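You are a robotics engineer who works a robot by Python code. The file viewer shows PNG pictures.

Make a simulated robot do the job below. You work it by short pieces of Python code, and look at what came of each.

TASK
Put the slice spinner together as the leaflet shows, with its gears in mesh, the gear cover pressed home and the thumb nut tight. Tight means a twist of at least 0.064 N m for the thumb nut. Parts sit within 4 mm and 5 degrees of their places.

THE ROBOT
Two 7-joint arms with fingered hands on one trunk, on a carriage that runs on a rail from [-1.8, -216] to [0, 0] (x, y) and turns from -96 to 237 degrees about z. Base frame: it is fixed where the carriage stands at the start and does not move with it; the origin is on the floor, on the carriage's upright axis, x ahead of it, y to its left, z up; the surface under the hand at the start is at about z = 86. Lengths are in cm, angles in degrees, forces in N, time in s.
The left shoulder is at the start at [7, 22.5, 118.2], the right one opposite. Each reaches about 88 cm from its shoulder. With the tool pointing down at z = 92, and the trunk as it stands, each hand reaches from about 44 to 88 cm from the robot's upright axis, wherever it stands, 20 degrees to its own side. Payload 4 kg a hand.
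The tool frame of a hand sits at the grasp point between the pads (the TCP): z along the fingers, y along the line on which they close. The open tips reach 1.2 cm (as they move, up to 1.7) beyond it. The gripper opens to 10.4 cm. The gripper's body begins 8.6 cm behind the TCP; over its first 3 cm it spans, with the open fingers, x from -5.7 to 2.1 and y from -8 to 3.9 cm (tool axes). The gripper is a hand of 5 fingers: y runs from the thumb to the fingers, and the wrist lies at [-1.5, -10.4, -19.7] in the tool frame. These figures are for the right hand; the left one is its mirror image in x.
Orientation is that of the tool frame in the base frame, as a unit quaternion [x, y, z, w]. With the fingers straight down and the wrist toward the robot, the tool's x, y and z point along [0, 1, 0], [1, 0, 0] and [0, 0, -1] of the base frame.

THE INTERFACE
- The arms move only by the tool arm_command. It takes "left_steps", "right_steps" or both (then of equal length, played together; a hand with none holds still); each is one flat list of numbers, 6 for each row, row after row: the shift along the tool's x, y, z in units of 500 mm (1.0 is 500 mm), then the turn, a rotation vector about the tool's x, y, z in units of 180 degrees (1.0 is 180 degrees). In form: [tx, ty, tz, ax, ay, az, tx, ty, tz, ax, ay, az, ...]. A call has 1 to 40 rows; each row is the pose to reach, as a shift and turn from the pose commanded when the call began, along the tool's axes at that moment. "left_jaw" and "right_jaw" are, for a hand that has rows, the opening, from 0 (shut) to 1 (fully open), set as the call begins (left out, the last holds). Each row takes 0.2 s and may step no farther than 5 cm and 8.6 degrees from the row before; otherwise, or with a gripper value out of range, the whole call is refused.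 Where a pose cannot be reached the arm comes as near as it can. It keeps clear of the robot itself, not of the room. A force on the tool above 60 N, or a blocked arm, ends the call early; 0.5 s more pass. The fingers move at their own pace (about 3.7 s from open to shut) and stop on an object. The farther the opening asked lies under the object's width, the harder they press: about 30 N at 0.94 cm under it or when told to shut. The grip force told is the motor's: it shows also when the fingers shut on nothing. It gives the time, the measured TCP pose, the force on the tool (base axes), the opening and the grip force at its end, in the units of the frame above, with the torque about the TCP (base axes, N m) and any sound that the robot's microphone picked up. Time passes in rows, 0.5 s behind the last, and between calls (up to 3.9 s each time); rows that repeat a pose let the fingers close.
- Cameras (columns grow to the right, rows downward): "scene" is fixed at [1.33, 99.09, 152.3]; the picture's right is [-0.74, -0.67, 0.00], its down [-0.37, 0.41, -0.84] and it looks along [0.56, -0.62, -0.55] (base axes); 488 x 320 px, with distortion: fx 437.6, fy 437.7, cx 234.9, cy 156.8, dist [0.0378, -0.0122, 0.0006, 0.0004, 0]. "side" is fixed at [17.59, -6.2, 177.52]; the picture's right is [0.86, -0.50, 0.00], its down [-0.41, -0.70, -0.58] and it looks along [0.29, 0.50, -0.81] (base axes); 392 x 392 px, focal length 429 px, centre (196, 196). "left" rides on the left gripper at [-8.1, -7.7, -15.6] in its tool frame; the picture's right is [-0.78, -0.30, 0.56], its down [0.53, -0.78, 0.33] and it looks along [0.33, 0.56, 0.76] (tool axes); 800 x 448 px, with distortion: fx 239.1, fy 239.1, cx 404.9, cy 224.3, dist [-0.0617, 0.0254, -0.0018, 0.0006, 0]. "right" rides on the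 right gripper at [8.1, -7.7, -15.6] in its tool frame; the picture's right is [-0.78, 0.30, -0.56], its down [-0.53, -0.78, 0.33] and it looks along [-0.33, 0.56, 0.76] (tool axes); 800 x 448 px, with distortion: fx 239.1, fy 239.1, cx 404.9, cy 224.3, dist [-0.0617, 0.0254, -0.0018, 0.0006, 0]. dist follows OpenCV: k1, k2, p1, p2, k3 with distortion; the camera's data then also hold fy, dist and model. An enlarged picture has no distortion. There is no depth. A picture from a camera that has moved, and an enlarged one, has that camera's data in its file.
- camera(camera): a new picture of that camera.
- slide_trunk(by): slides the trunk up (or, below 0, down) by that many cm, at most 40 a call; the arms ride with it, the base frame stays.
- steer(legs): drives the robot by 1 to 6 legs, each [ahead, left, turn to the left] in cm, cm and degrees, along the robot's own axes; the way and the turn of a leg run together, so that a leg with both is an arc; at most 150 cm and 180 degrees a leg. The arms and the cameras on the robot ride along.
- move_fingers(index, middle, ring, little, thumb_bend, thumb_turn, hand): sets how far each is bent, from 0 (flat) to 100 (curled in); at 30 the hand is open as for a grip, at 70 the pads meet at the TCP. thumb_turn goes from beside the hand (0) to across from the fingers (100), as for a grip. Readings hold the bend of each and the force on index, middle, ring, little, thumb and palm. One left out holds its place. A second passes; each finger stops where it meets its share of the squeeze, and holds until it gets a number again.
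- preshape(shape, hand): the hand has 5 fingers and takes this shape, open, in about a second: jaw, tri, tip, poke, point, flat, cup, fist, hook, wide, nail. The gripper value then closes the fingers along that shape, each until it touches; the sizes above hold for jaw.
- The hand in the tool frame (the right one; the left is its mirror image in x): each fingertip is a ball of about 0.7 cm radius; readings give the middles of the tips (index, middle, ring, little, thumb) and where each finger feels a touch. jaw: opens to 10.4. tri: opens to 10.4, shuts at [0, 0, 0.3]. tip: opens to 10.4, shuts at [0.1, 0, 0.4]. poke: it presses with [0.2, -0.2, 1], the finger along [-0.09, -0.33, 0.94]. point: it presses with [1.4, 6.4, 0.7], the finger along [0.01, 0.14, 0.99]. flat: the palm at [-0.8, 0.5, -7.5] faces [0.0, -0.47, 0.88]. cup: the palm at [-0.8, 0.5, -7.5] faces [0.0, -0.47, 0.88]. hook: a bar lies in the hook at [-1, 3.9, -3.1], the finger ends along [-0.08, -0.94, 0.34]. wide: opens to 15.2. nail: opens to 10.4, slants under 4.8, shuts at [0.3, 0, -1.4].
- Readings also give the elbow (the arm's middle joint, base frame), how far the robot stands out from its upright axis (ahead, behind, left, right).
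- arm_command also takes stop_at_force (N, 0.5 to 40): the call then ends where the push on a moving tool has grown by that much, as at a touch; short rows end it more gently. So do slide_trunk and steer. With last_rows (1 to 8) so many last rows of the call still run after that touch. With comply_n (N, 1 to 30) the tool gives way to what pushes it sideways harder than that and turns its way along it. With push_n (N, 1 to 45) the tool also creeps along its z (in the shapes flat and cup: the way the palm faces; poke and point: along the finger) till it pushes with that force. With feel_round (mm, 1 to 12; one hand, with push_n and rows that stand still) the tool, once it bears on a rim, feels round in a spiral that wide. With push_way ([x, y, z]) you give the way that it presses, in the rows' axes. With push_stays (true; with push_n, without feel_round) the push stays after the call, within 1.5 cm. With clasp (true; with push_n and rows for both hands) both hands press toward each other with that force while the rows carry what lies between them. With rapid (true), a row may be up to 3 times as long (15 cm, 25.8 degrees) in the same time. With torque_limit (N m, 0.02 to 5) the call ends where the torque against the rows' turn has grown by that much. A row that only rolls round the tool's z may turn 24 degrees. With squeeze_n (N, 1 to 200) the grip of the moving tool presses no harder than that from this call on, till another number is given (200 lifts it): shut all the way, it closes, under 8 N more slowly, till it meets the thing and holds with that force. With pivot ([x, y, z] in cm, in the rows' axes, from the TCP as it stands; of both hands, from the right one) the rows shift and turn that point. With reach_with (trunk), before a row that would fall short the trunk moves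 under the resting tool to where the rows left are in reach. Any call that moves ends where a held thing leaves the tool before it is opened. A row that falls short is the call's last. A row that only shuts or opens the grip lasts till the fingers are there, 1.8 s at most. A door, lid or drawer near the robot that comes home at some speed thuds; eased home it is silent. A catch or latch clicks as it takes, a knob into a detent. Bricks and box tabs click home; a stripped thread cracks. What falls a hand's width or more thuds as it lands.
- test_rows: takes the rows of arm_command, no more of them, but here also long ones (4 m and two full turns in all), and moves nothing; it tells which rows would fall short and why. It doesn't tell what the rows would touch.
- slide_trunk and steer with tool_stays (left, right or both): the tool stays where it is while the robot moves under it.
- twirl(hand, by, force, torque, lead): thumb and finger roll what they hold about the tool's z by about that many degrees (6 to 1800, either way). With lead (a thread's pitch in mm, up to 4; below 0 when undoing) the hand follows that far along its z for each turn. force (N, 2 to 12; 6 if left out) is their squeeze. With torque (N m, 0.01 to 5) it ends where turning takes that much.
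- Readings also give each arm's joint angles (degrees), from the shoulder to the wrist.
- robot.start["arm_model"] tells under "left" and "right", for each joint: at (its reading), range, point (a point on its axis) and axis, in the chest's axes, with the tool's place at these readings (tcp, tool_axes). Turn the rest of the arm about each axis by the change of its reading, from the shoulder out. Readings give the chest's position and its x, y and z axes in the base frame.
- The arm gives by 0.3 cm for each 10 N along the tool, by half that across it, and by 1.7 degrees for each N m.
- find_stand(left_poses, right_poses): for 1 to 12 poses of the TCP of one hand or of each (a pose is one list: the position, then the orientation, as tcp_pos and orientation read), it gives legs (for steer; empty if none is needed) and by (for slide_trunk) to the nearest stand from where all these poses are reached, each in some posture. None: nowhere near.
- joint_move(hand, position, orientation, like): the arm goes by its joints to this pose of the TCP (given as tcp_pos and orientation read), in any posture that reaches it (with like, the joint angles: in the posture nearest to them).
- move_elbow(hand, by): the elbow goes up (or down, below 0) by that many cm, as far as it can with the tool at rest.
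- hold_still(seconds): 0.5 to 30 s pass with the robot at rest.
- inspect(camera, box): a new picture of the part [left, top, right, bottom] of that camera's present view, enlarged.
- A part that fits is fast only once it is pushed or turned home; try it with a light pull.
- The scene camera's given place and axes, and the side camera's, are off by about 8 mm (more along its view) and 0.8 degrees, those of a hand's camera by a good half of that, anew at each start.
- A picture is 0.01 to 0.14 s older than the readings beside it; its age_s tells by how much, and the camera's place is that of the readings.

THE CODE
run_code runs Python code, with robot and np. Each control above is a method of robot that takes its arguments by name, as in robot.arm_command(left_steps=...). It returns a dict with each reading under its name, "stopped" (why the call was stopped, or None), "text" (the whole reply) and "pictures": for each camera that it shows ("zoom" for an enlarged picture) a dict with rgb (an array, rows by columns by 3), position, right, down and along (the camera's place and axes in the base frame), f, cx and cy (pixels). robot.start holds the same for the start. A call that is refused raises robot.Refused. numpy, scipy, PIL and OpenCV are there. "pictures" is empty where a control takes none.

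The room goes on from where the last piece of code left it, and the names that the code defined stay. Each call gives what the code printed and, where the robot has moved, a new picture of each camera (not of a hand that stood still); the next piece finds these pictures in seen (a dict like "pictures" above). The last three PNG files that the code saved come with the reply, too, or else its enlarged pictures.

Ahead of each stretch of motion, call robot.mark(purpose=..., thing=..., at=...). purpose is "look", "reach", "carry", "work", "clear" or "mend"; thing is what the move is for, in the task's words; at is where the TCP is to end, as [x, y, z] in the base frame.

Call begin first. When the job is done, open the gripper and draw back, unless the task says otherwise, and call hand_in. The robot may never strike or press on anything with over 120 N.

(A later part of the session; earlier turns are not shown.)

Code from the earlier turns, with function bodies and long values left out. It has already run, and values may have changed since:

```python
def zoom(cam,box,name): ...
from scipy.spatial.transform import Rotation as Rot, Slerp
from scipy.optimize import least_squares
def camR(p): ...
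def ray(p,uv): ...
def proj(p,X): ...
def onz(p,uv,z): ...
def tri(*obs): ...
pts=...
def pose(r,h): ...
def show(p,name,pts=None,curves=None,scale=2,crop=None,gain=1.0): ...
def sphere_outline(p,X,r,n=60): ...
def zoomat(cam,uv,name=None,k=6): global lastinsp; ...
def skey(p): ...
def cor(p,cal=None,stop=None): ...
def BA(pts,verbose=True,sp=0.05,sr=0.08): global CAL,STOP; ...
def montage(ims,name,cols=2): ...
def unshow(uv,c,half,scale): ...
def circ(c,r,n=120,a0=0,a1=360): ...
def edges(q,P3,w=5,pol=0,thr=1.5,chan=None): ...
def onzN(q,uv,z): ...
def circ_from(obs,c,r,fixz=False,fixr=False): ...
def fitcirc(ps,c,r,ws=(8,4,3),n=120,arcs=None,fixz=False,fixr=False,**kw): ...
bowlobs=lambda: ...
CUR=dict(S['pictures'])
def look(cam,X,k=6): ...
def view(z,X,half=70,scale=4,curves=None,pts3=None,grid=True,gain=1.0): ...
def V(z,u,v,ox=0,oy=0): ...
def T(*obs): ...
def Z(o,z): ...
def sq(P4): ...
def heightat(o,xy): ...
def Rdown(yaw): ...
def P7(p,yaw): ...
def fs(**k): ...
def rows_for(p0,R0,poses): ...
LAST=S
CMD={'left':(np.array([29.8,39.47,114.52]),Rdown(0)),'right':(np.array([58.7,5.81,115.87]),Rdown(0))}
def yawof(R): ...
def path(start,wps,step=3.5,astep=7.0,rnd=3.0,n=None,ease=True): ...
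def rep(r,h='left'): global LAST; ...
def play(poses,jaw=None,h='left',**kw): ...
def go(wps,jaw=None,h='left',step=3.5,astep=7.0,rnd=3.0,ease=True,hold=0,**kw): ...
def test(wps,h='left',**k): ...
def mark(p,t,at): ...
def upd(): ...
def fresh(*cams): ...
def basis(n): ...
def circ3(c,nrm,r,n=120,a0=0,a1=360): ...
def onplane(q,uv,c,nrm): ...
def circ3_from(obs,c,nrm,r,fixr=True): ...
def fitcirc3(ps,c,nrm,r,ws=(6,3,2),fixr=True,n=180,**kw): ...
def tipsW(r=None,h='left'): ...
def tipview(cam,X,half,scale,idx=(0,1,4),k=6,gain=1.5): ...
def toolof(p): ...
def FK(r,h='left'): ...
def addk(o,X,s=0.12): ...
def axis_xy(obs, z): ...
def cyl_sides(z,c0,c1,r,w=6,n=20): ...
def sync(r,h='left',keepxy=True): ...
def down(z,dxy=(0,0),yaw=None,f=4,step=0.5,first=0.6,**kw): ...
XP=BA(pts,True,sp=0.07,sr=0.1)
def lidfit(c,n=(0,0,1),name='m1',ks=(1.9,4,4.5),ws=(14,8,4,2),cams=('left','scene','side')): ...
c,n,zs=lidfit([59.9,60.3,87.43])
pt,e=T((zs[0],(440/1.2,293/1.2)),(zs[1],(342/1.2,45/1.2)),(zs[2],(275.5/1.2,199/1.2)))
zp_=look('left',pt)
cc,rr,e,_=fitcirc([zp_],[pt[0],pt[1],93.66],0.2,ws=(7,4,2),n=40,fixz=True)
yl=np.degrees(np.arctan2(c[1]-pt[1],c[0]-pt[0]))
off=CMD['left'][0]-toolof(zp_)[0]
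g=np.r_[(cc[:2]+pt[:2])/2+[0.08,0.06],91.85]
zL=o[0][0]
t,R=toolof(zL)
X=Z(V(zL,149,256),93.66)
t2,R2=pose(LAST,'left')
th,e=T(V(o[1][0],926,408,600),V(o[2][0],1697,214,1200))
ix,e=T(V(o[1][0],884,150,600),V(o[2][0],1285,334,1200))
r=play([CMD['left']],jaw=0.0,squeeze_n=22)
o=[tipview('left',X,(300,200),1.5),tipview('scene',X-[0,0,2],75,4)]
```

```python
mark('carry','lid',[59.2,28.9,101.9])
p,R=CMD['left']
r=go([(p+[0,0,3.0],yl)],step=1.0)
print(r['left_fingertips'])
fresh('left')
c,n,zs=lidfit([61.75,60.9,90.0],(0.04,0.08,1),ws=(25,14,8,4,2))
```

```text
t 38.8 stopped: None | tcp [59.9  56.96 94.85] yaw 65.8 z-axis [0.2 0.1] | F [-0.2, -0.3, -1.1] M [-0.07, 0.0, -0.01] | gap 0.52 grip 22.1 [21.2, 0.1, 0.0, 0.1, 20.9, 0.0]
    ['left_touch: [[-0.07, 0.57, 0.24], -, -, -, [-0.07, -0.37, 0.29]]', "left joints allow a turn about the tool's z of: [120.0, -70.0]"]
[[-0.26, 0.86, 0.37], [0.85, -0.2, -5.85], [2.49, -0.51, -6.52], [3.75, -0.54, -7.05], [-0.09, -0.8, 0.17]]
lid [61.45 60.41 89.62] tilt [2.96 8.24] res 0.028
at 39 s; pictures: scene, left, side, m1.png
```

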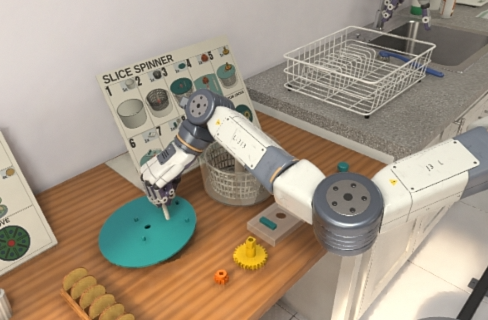

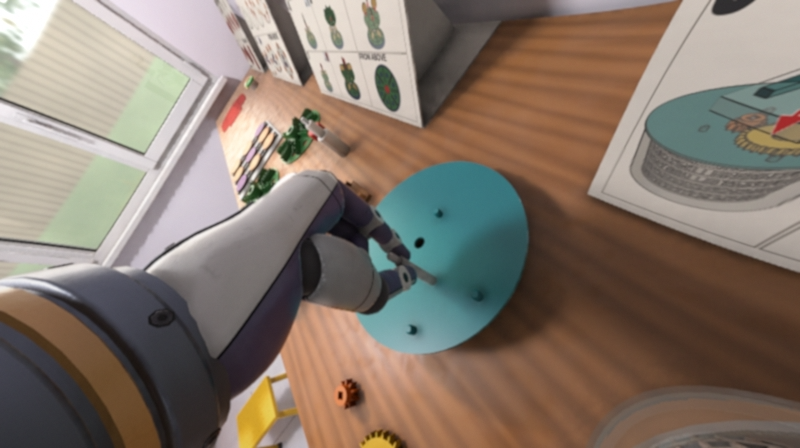

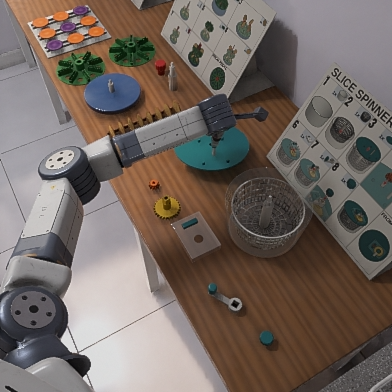

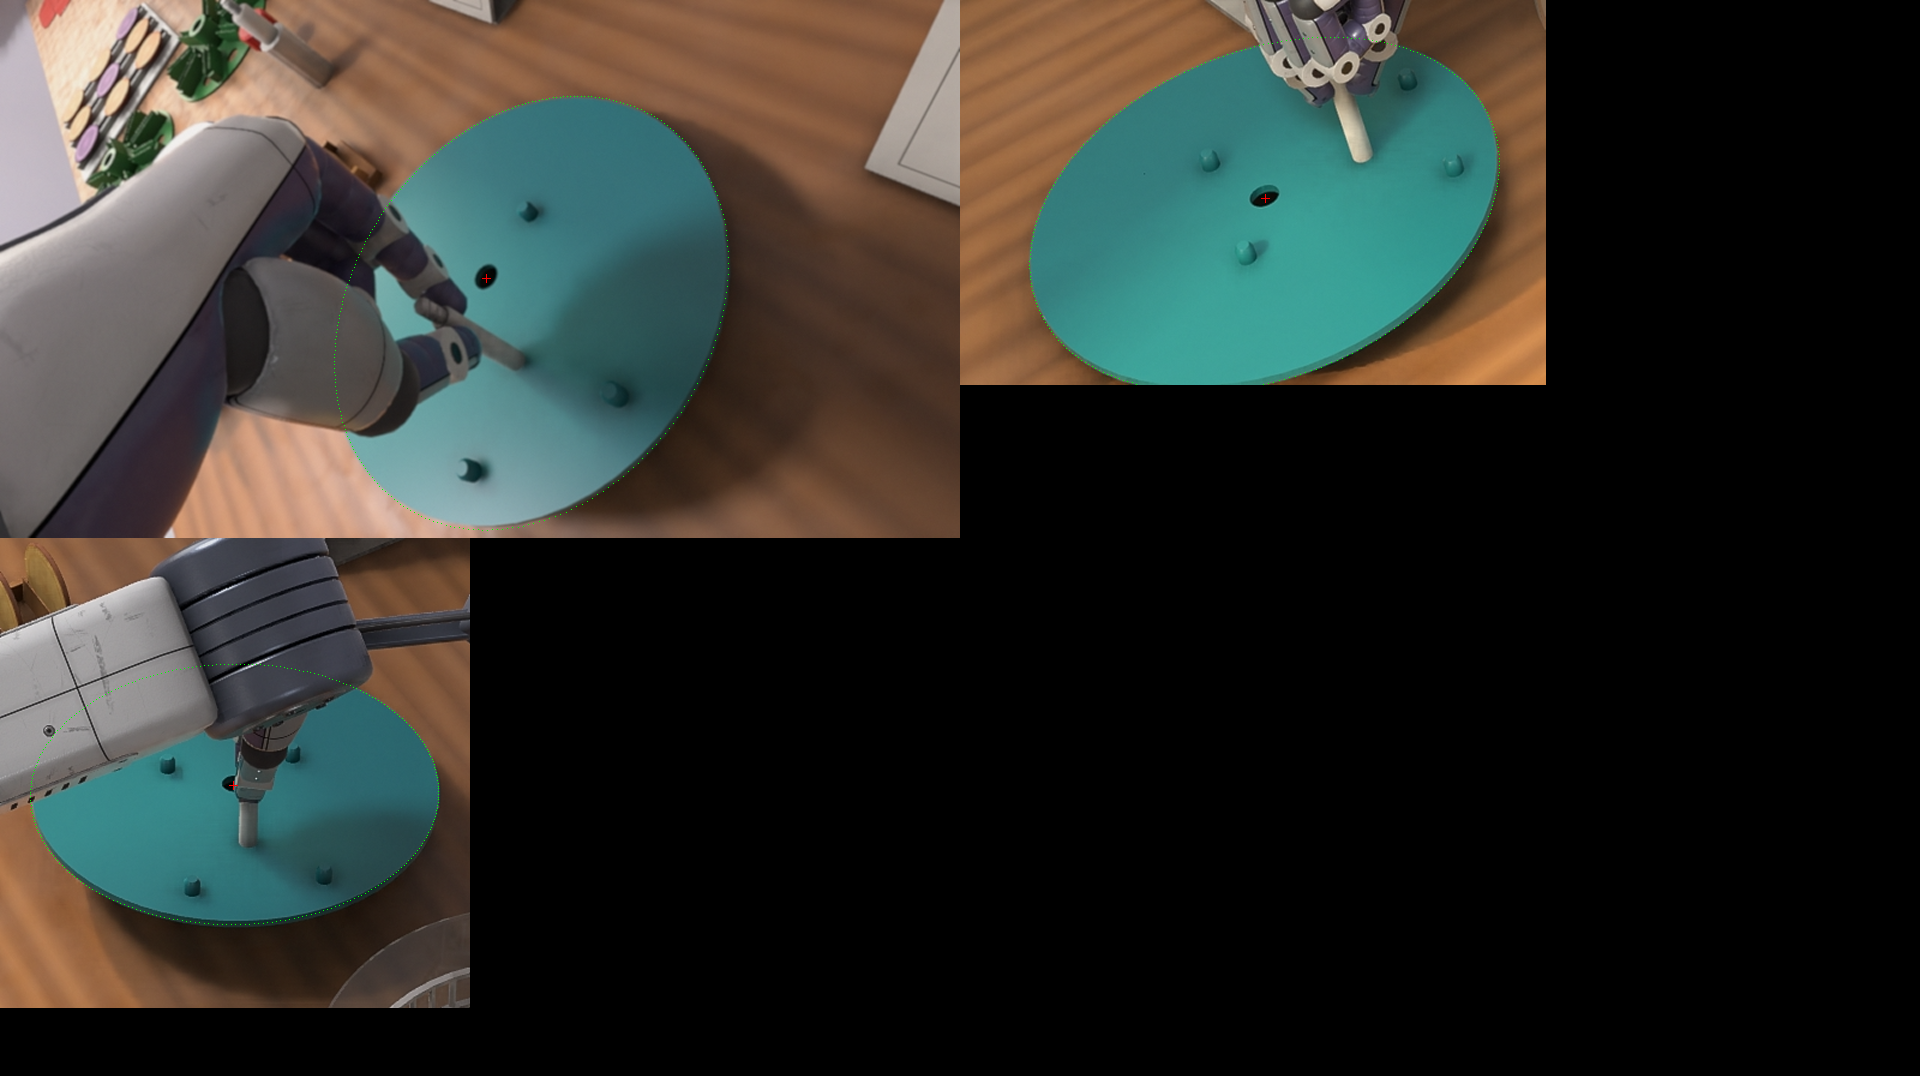

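```python
def rot_to(a,b):
    a=np.array(a,float)/np.linalg.norm(a);b=np.array(b,float)/np.linalg.norm(b);v=np.cross(a,b);s=np.linalg.norm(v)
    return Rot.from_rotvec(v/max(s,1e-9)*np.arctan2(s,a@b))
def Rz(a): return Rot.from_euler('z',a,degrees=True).as_matrix()
t,R=toolof(zs[0]);ct=R.T@(c-t);print(ct)
Rc=Rot.from_rotvec(rot_to(n,[0,0,1]).as_rotvec()*1.12).as_matrix()
R1=Rc@CMD['left'][1];R2=Rz(20)@R1
BC=np.array([60.04,33.35,0])
off=np.array([0.08,0.06,0.15])
tcp_for=lambda Rr,X,ct:np.array(X,float)-Rr@ct+off
w=[(tcp_for(R1,[61.3,59.5,96],ct),R1),(tcp_for(R1,[61,57.5,104],ct),R1),(tcp_for(R2,BC+[0,0,104],ct),R2),(tcp_for(R2,BC+[0,0,100.8],ct),R2)]
test(w,step=2.0,astep=3,rnd=2.0)
print(w[-1][0])
mark('carry','lid',w[-1][0]-[0,0,3.4])
r=go(w,step=2.0,astep=3,rnd=2.0)
print(r['left_fingertips'],r['left_joint angles'])
fresh('left')
c,n,zs=lidfit(BC+[0,0,100.8],ws=(20,12,8,4,2))
```

```text
[0.06 3.87 5.06]
every row is in reach
[ 59.88  28.73 105.27]
t 44.1 stopped: None | tcp [ 59.6   28.89 105.23] yaw 85.3 z-axis [0.2 9.8] | F [-0.3, 0.3, -2.6] M [-0.04, -0.03, 0.03] | gap 0.45 grip 22.2 [20.5, 0.0, 0.0, 0.0, 20.5, 0.0]
    ['left_touch: [[-0.1, 0.59, 0.34], -, -, -, [-0.1, -0.36, 0.31]]', "left joints allow a turn about the tool's z of: [250.0, -60.0]"]
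[[-0.09, 1.07, 0.45], [0.85, -0.2, -5.91], [2.51, -0.48, -6.64], [3.75, -0.54, -7.05], [-0.19, -0.8, 0.25]] [114.4, 28.9, -119.2, 85.9, 79.7, -109.4, 132.2]
lid [ 59.46  33.21 100.56] tilt [-0.91  2.95] res 0.03
at 44 s; pictures: scene, left, side, m1.png
```

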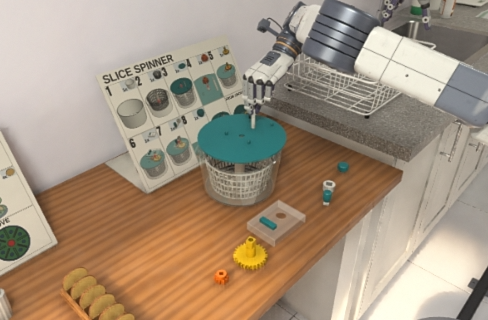

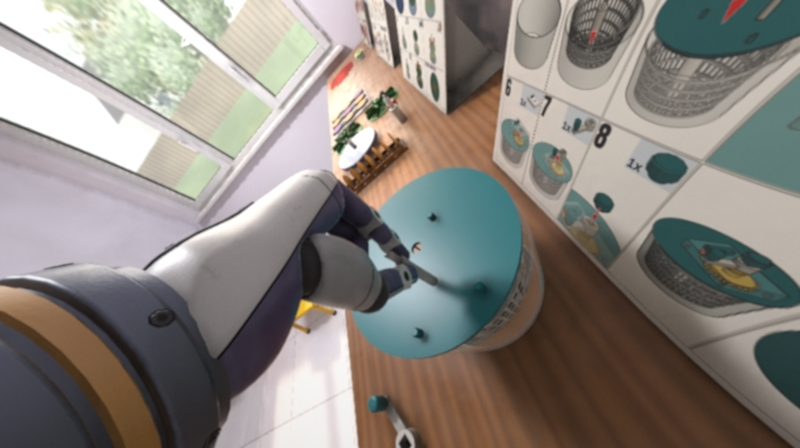

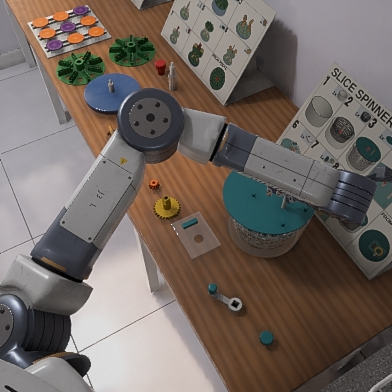

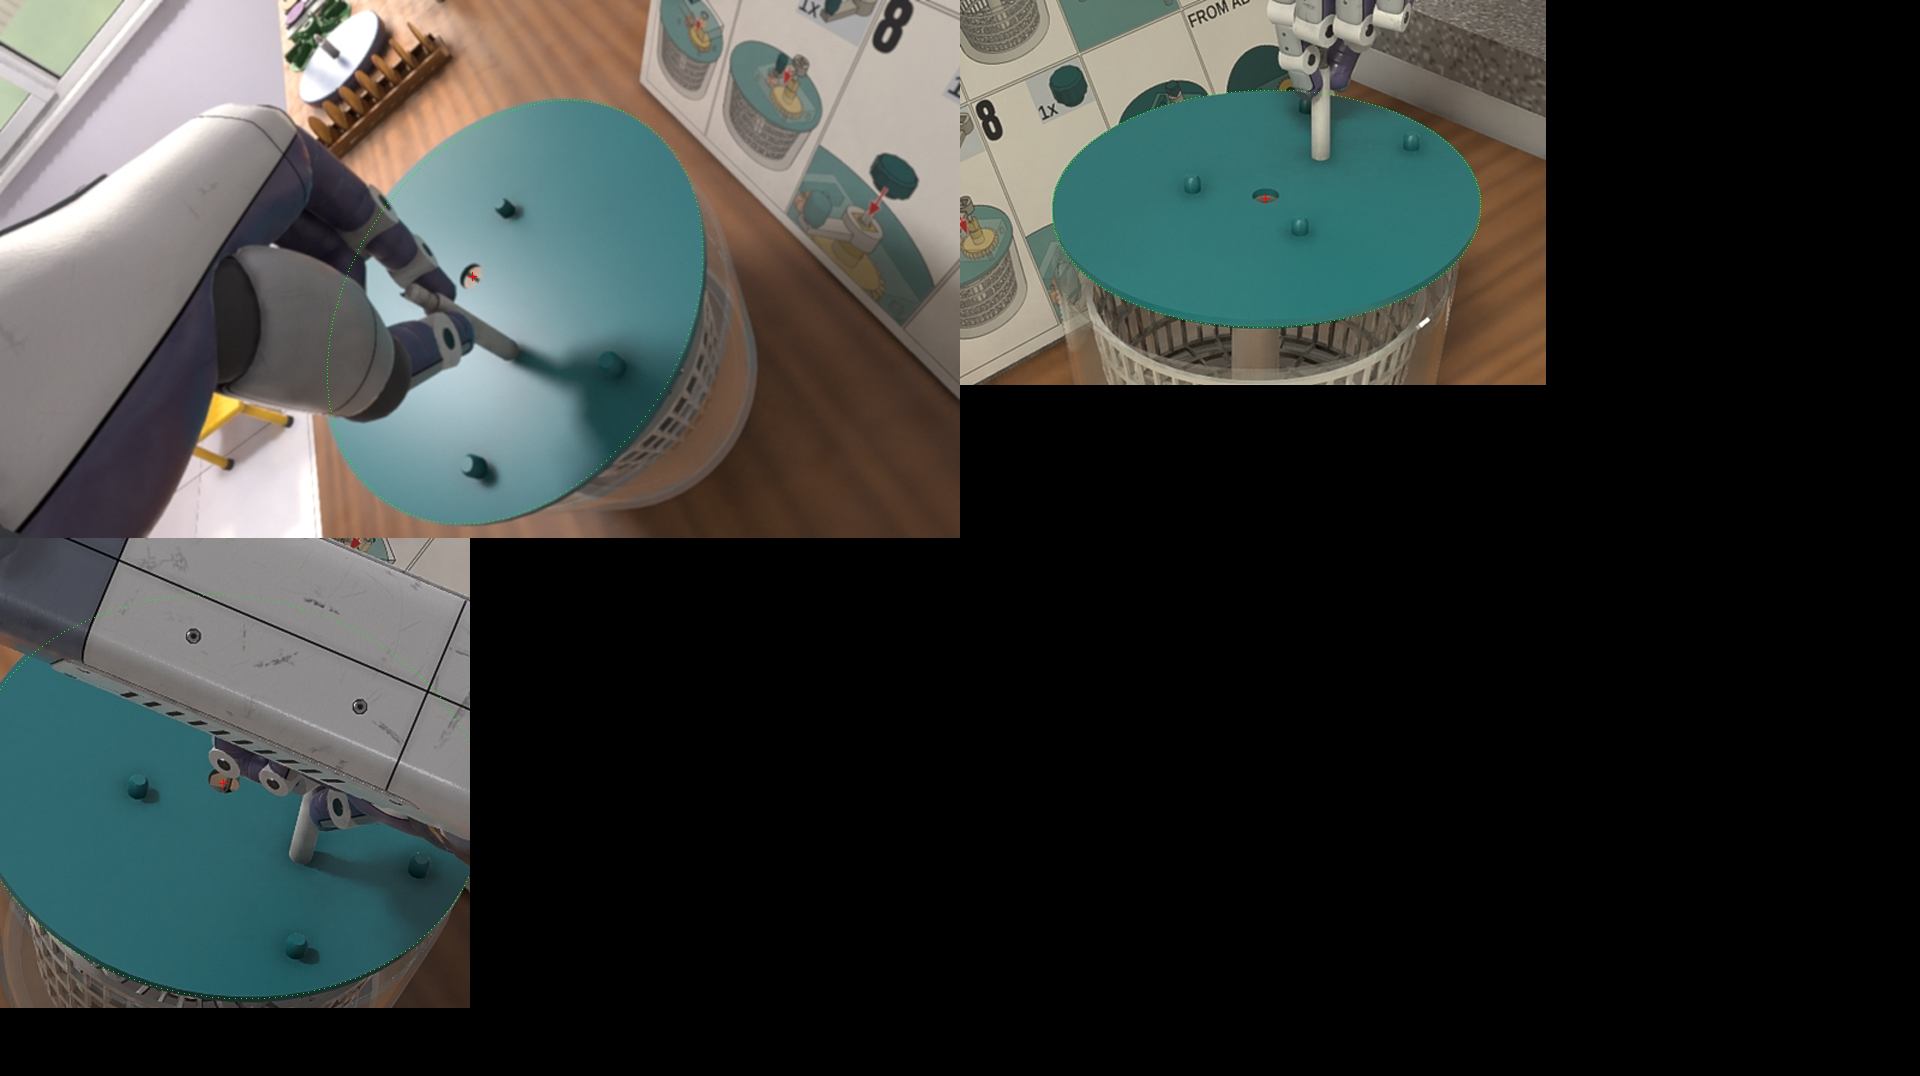

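```python
dd=XP['post_top']-XP['lid_hole'];a0=np.degrees(np.arctan2(dd[1],dd[0]))
LM={k:Rz(-a0)@(XP[k]-XP['lid_hole']) for k in ['lid_hole','post_top','peg1','peg2','peg3','peg4']};print(LM)
def posefit(model,obs,c0,R0):
    def res(x):
        Rr=Rot.from_rotvec(x[3:]).as_matrix()@R0;out=[]
        for k,(p,uv) in obs:
            oo,d=ray(cor(p),uv);out+=list(np.cross(Rr@model[k]+x[:3]-oo,d))
        return np.array(out)
    s=least_squares(res,np.r_[c0,0,0,0],loss='soft_l1',f_scale=0.05)
    return s.x[:3],Rot.from_rotvec(s.x[3:]).as_matrix()@R0,np.linalg.norm(s.fun.reshape(-1,3),axis=1)
U=lambda z,u,v,ox=0,oy=0:(z,((u-ox+.5)/1.2-.5,(v-oy+.5)/1.2-.5))
obs=[('peg2',U(zs[1],1300,222.5,960)),('peg3',U(zs[1],1192,180,960)),('peg4',U(zs[1],1412,137,960)),('lid_hole',U(zs[1],1265.5,195.5,960)),
('peg2',U(zs[2],139,780,0,538)),('peg4',U(zs[2],298,940,0,538)),('peg1',U(zs[2],420.5,858.5,0,538)),
('peg4',U(zs[0],468,464,0)),('peg3',U(zs[0],499.5,204,0)),('peg1',U(zs[0],608,361,0)),('lid_hole',U(zs[0],472,276,0))]
c,RL,e=posefit(LM,obs,c,Rz(-92));print(c,RL[:2,2]*57.3,np.degrees(np.arctan2(RL[1,0],RL[0,0])),e)
D=[look(cam,c) for cam in ['left','scene','side']]
montage([view(z,c,s,300/s,curves=[circ3(c,RL[:,2],0.63)],pts3=[BC+[0,0,99.12]],gain=1.3) for z,s in zip(D,[75,30,30])],'m1',3)
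```

```text
{'lid_hole': array([0., 0., 0.]), 'post_top': array([4.55, 0.  , 6.24]), 'peg1': array([7.78, 3.18, 0.74]), 'peg2': array([-1.61, -3.21,  0.78]), 'peg3': array([-1.6 ,  3.2 ,  0.79]), 'peg4': array([ 7.76, -3.28,  0.67])}
[ 59.46  33.21 100.64] [0.29 2.25] -84.62539527454516 [0.18 0.09 0.06 0.08 0.09 0.07 0.03 0.05 0.06 0.11 0.  ]
at 44 s; pictures: m1.png
```

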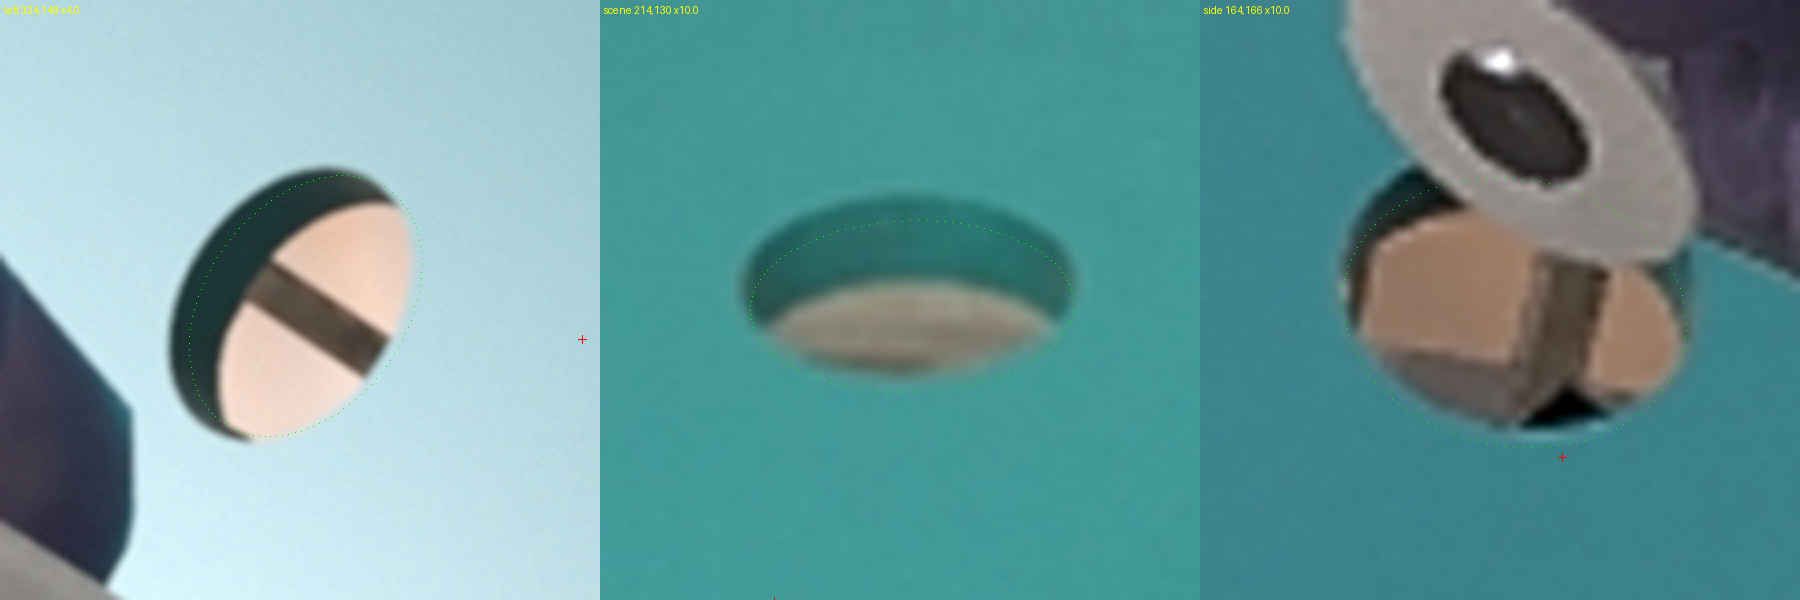

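```python
c,e=T(V(D[0],292,304),V(D[1],908,286,600),V(D[2],1515,294,1200));print(c,e,toolof(D[0])[0],CMD['left'][0])
def shifted(cur,tgt,Rc):
    p,R=CMD['left'];return (np.array(tgt,float)+Rc@(p-cur),Rc@R)
Rc=rot_to([-0.1/57.3,2.8/57.3,1],[0,0,1]).as_matrix()
w=[shifted(c,BC+[0.03,0,100.1],Rc),shifted(c,BC+[0.03,0,96.9],Rc)]
test(w,step=0.4,astep=1.2,rnd=0.01)
r=go(w,step=0.4,astep=1.2,rnd=0.01,ease=False,stop_at_force=4)
if r['stopped']: sync(r)
print(w[-1][0],r['left_fingertips'])
fresh('left')
D=[look(cam,BC+[0,0,97.5],k) for cam,k in [('left',2),('scene',4.5),('left',6),('scene',6)]]
montage([show(D[0],None,scale=1.1),show(D[1],None,scale=1.6),view(D[2],BC+[0,0,98],125,2),view(D[3],BC+[0,0,98],50,5)],'m1',2)
```

```text
[ 59.46  33.21 100.73] [0.03, 0.01, 0.02] [ 59.78  28.51 105.3 ] [ 59.88  28.73 105.27]
every row is in reach
t 46.8 stopped: stopped in row 11 (left hand): the force on the tool changed by as much as was asked; the commanded pose now lies on the row's line, as far along as the tool got | tcp [ 60.45  28.69 101.96] yaw 85.3 z-axis [ 0.2 12.5] | F [0.1, -0.5, -0.5] M [-0.06, 0.02, -0.01] | gap 0.5 grip 22.2 [20.9, 0.0, 0.1, 0.1, 21.1, 0.0]
    ['left_touch: [[-0.08, 0.62, 0.2], -, -, -, [-0.11, -0.3, 0.29]]', "left joints allow a turn about the tool's z of: [270.0, -60.0]", "stopped in row 11 (left hand): the force on the tool changed by as much as was asked; the commanded pose now lies on the row's line, as far along as the tool got"]
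[ 60.51  28.66 101.22] [[-0.09, 1.07, 0.45], [0.85, -0.2, -5.91], [2.51, -0.48, -6.64], [3.75, -0.54, -7.05], [-0.1, -0.71, 0.16]]
at 47 s; pictures: scene, left, side, m1.png
```

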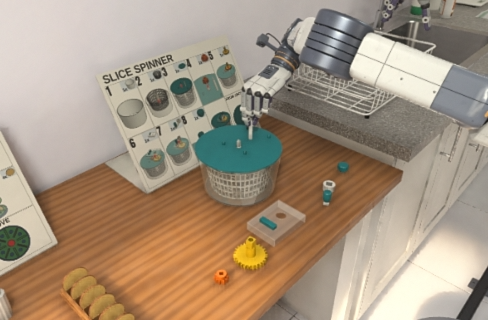

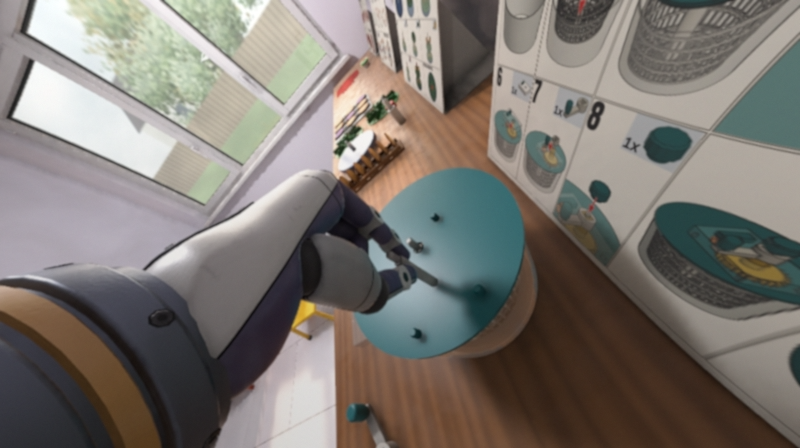

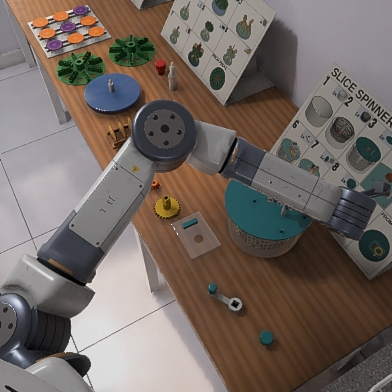

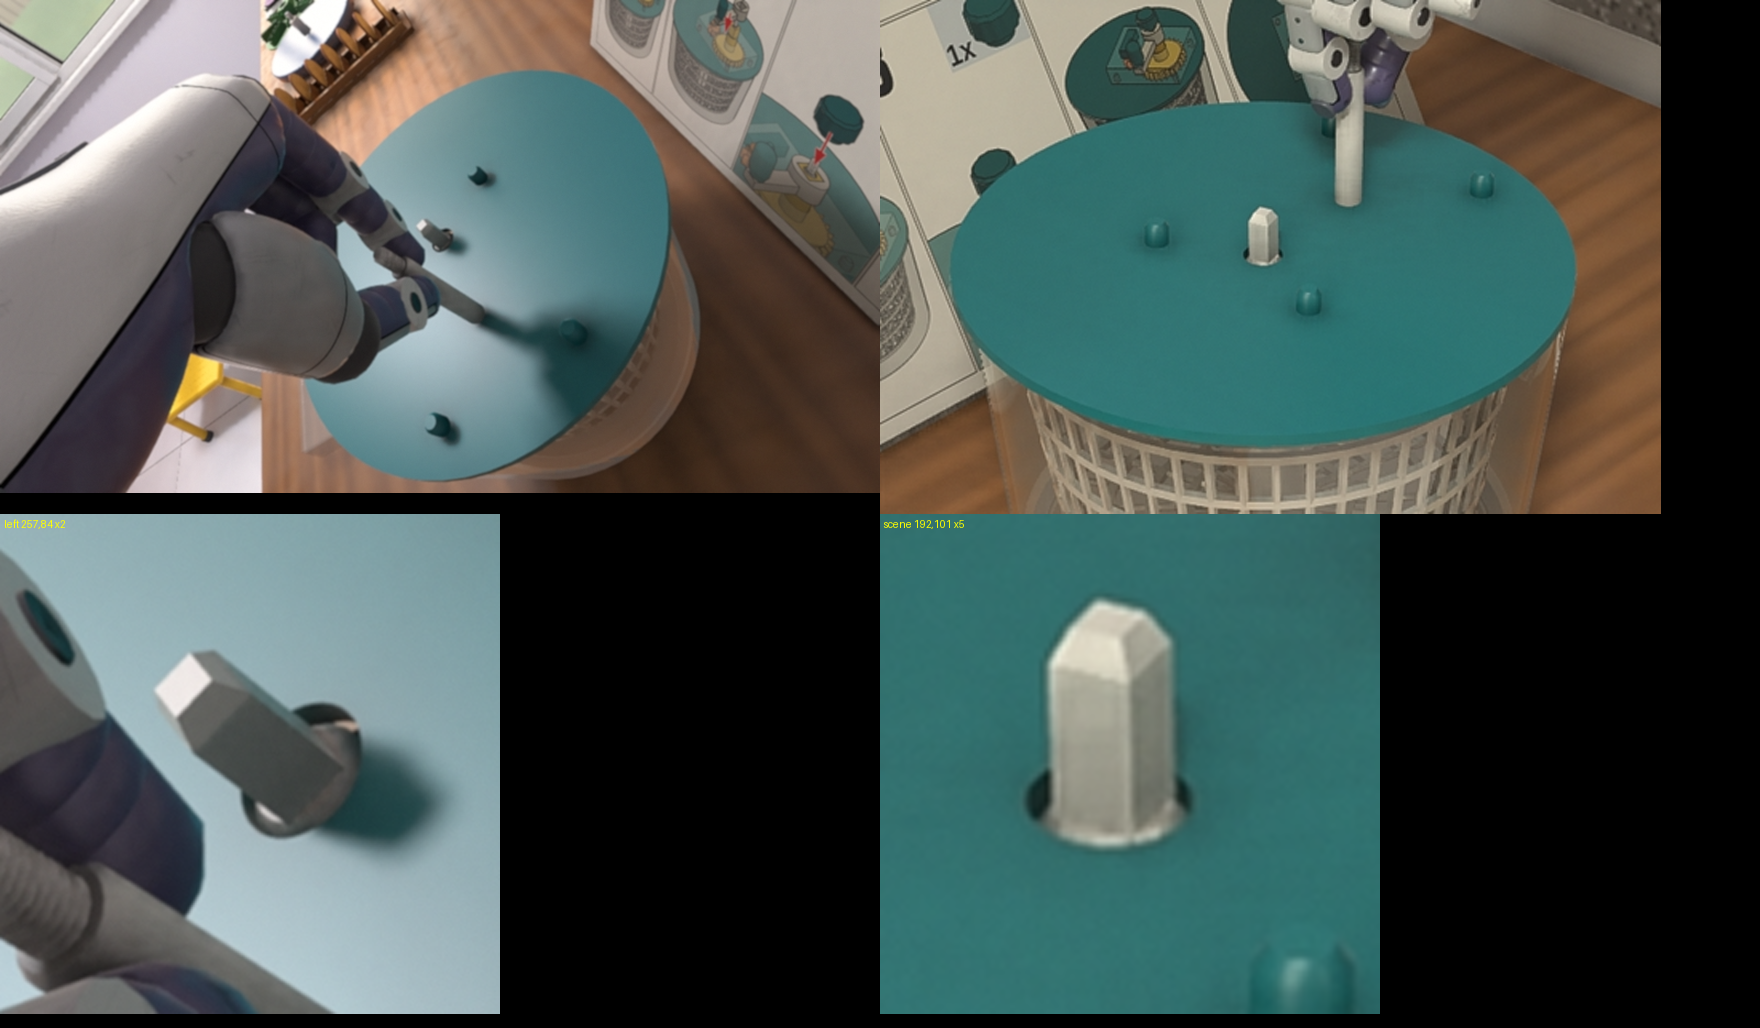

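```python
print(T(V(D[2],302,770,0,514),V(D[3],1109,803,880,514)))
mark('work','lid',CMD['left'][0]-[0,0,0.3])
R=CMD['left'][1]
r=play([CMD['left']]*5,push_n=5,push_way=[float(v) for v in R.T@[0,0,-1]]);sync(r)
fresh('left')
D=[look(cam,BC+[0,0,97.5],k) for cam,k in [('left',2),('scene',4.5),('left',6),('scene',6)]]
montage([show(D[0],None,scale=1.1),show(D[1],None,scale=1.6),view(D[2],BC+[0,0,98],125,2),view(D[3],BC+[0,0,98],50,5)],'m1',2)
```

```text
(array([60.3 , 33.36, 97.57]), [0.01, 0.01])
t 48.0 stopped: None | tcp [ 60.45  28.67 101.91] yaw 85.3 z-axis [ 0.2 12.6] | F [0.3, 0.2, 2.7] M [-0.05, 0.02, 0.03] | gap 0.5 grip 22.2 [21.9, 0.0, 0.1, 0.0, 21.7, 0.0]
    ['left_mean force: [0.14, 0.14, 2.21]', 'left_touch: [[-0.07, 0.59, 0.3], -, -, -, [-0.1, -0.29, 0.35]]', 'right_mean force: [-0.11, -0.06, 0.03]', "left joints allow a turn about the tool's z of: [270.0, -60.0]"]
at 48 s; pictures: scene, side, m1.png
```

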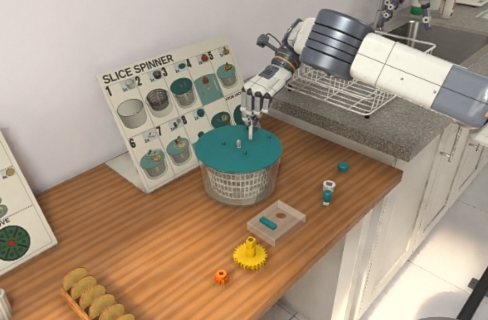

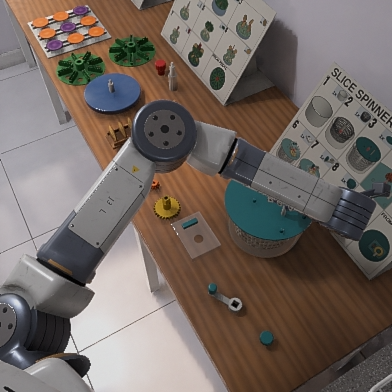

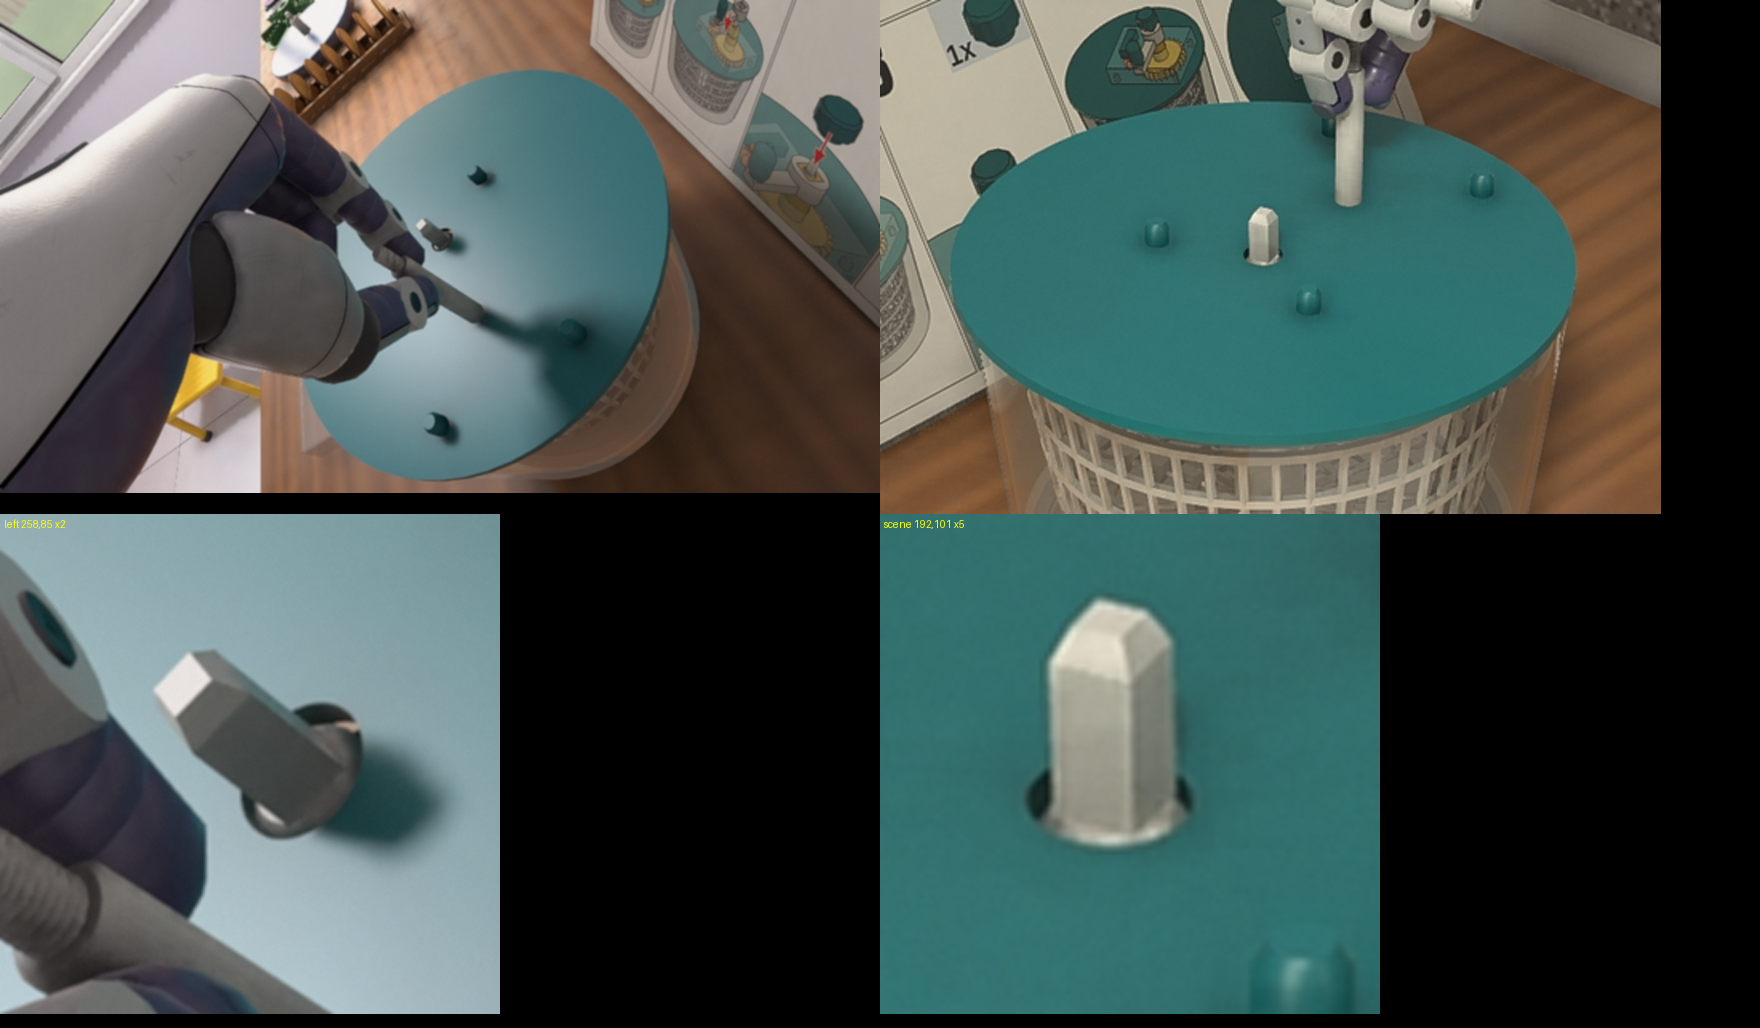

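```python
p,R=CMD['left'];pp=XP['pin_top']
w=[(p+[0,0,6.0],R),([50,45,106.5],50),([pp[0]+0.08,pp[1]+0.06,99],30),([pp[0]+0.08,pp[1]+0.06,92.5],28)]
test(w)
mark('clear','lid',p+[0,0,6])
r=play([CMD['left']],jaw=0.3)
mark('reach','pinion',[pp[0],pp[1],87.4])
r=go(w,step=3,rnd=2.5)
print(r['left_elbow'],r['left_joint angles'])
r=rep(robot.preshape(shape='tri',hand='left'))
fresh('left','scene','side')
D=[look('left',pp-[0,0,.7]),look('scene',BC+[0,0,98]),look('side',BC+[0,0,98])]
montage([view(D[0],pp,150,2,curves=[circ(pp,0.97)],pts3=[pp]),view(D[1],BC+[0,0,98],50,6,pts3=[BC+[0,0,99.12]]),view(D[2],BC+[0,0,98],50,6,pts3=[BC+[0,0,99.12]])],'m1',3)
```

```text
every row is in reach
t 50.3 stopped: None | tcp [ 60.44  28.67 101.94] yaw 85.4 z-axis [ 0.  12.8] | F [0.0, 0.0, -0.1] M [0.0, -0.03, 0.0] | gap 3.29 grip 0.1 [0.0, 0.0, 0.0, 0.0, 0.1, 0.0]
    ['left_mean force: [0.21, -0.08, 0.27]', 'right_mean force: [-0.1, 0.0, 0.24]', "left joints allow a turn about the tool's z of: [270.0, -60.0]"]
t 54.5 stopped: None | tcp [42.41 58.11 92.33] yaw 28.0 z-axis [-0.1  0.1] | F [-0.8, 1.1, 0.3] M [0.02, 0.0, 0.04] | gap 3.29 grip 0.2 [0.1, 0.1, 0.0, 0.0, 0.0, 0.0]
    ["left joints allow a turn about the tool's z of: [190.0, -150.0]"]
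[0.51, 55.67, 112.29] [124.6, 107.6, -126.6, 109.3, 57.3, -60.0, 39.0]
t 55.4 stopped: None | tcp [42.42 58.1  92.38] yaw 28.0 z-axis [-0.1  0.1] | F [-0.4, 0.5, -0.1] M [0.03, -0.05, -0.04] | gap 9.57 grip 0.0 [0.1, 0.0, 0.0, 0.1, 0.0, 0.0]
at 56 s; pictures: scene, left, side, m1.png
```

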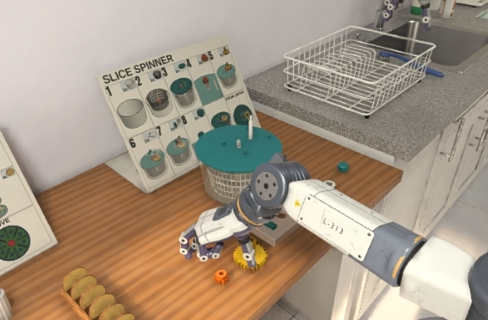

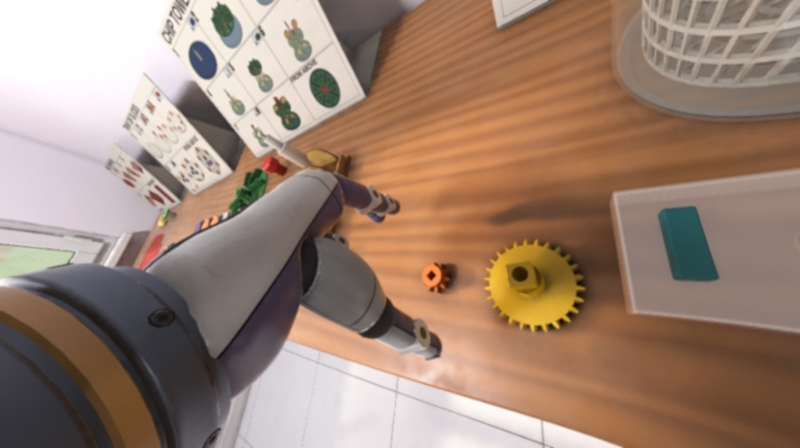

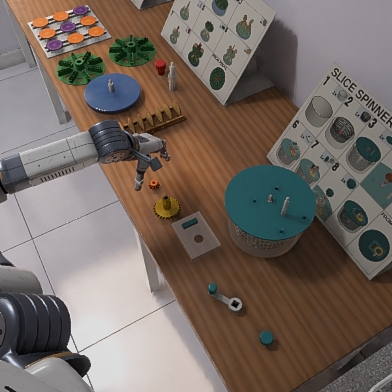

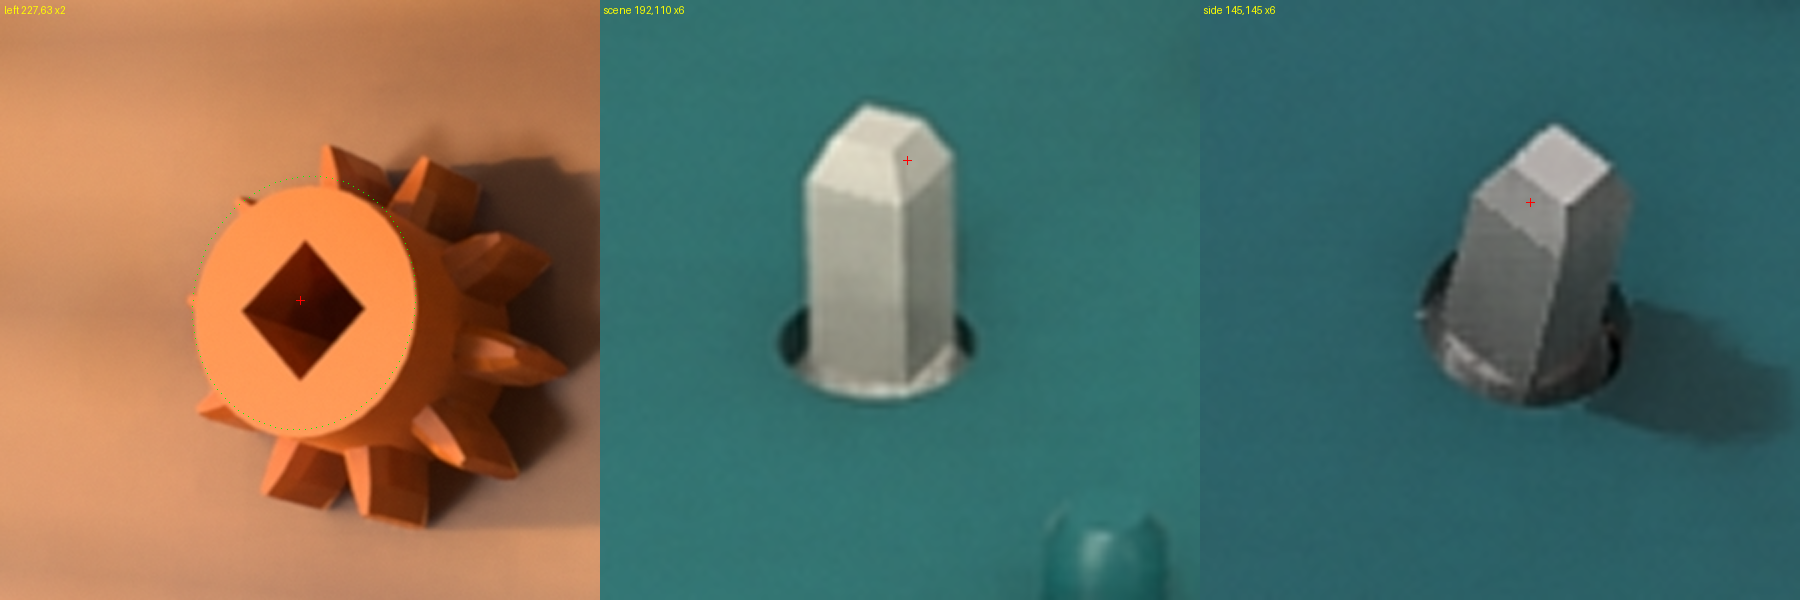

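```python
pts['pin_top'].append(V(D[0],303.5,310))
ST,e=T(V(D[1],880,128,600),V(D[2],1561,165,1200));print('shaft top',ST,e)
HC,e=T(V(D[1],877,346,600),V(D[2],1526,322,1200));print('hole',HC,e)
print(sq([Z(V(D[2],u,v,1200),ST[2]) for u,v in [(1511,165),(1556,123),(1612,166),(1567,207)]]))
print('chamfer',[Z(V(D[2],u,v,1200),ST[2]-0.27)-ST for u,v in [(1474,196),(1556,256),(1632,199)]])
print('pinion sq',sq([Z(V(D[0],u,v),pp[2]) for u,v in [(241,311),(305,240),(366,308),(300,381)]]))
for u,v in [(568,370),(517,477),(426,526),(551,263)]:
    X=Z(V(D[0],u,v),86.25)-pp;print('tooth',np.degrees(np.arctan2(X[1],X[0]))%36,np.hypot(X[0],X[1]))
LM['peg1']=np.array([7.77,3.22,0.75]);LM['peg4']=np.array([7.77,-3.22,0.75]);LM['peg2']=np.array([-1.6,-3.22,.75]);LM['peg3']=np.array([-1.6,3.22,.75])
ks=['post_top','peg1','peg2','peg3','peg4'];RL=Rz(-86.5);E={};ims=[]
for cam in ['scene','side']:
    for k in ks:
        X=HC+RL@LM[k];E[cam,k]=look(cam,X);ims.append(view(E[cam,k],X,25,7.2,pts3=[X],gain=1.2))
montage(ims,'m1',5)
z1=look('scene',HC+[-7,-7,-1]);z2=look('scene',HC+[7,7,-1])
montage([view(z1,HC+[-7,-7,-1],50,6,gain=1.3),view(z2,HC+[7,7,-1],50,6,gain=1.3)],'m2')
zg=look('left',XP['gear_top']-[0,0,3.5],4);zc=look('left',[44,39,88],3)
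montage([show(zg,None,scale=1.2),show(zc,None,scale=1.2)],'m3')
```

```text
shaft top [60.26 33.39 99.3 ] [0.01, 0.01]
hole [60.28 33.39 97.61] [0.01, 0.01]
(array([60.27, 33.39]), np.float64(14.5), 0.444)
chamfer [array([-0.44,  0.22, -0.27]), array([-0.27, -0.4 , -0.27]), array([ 0.39, -0.29, -0.27])]
pinion sq (array([42.43, 58.01]), np.float64(-43.2), 0.766)
tooth 8.652505571300452 1.5161238394509258
tooth 9.527256770369291 1.5403665551760772
tooth 12.798463361779682 1.5265195358874128
tooth 6.06877399527832 1.4478592940547552
at 60 s; pictures: m1.png, m2.png, m3.png
```

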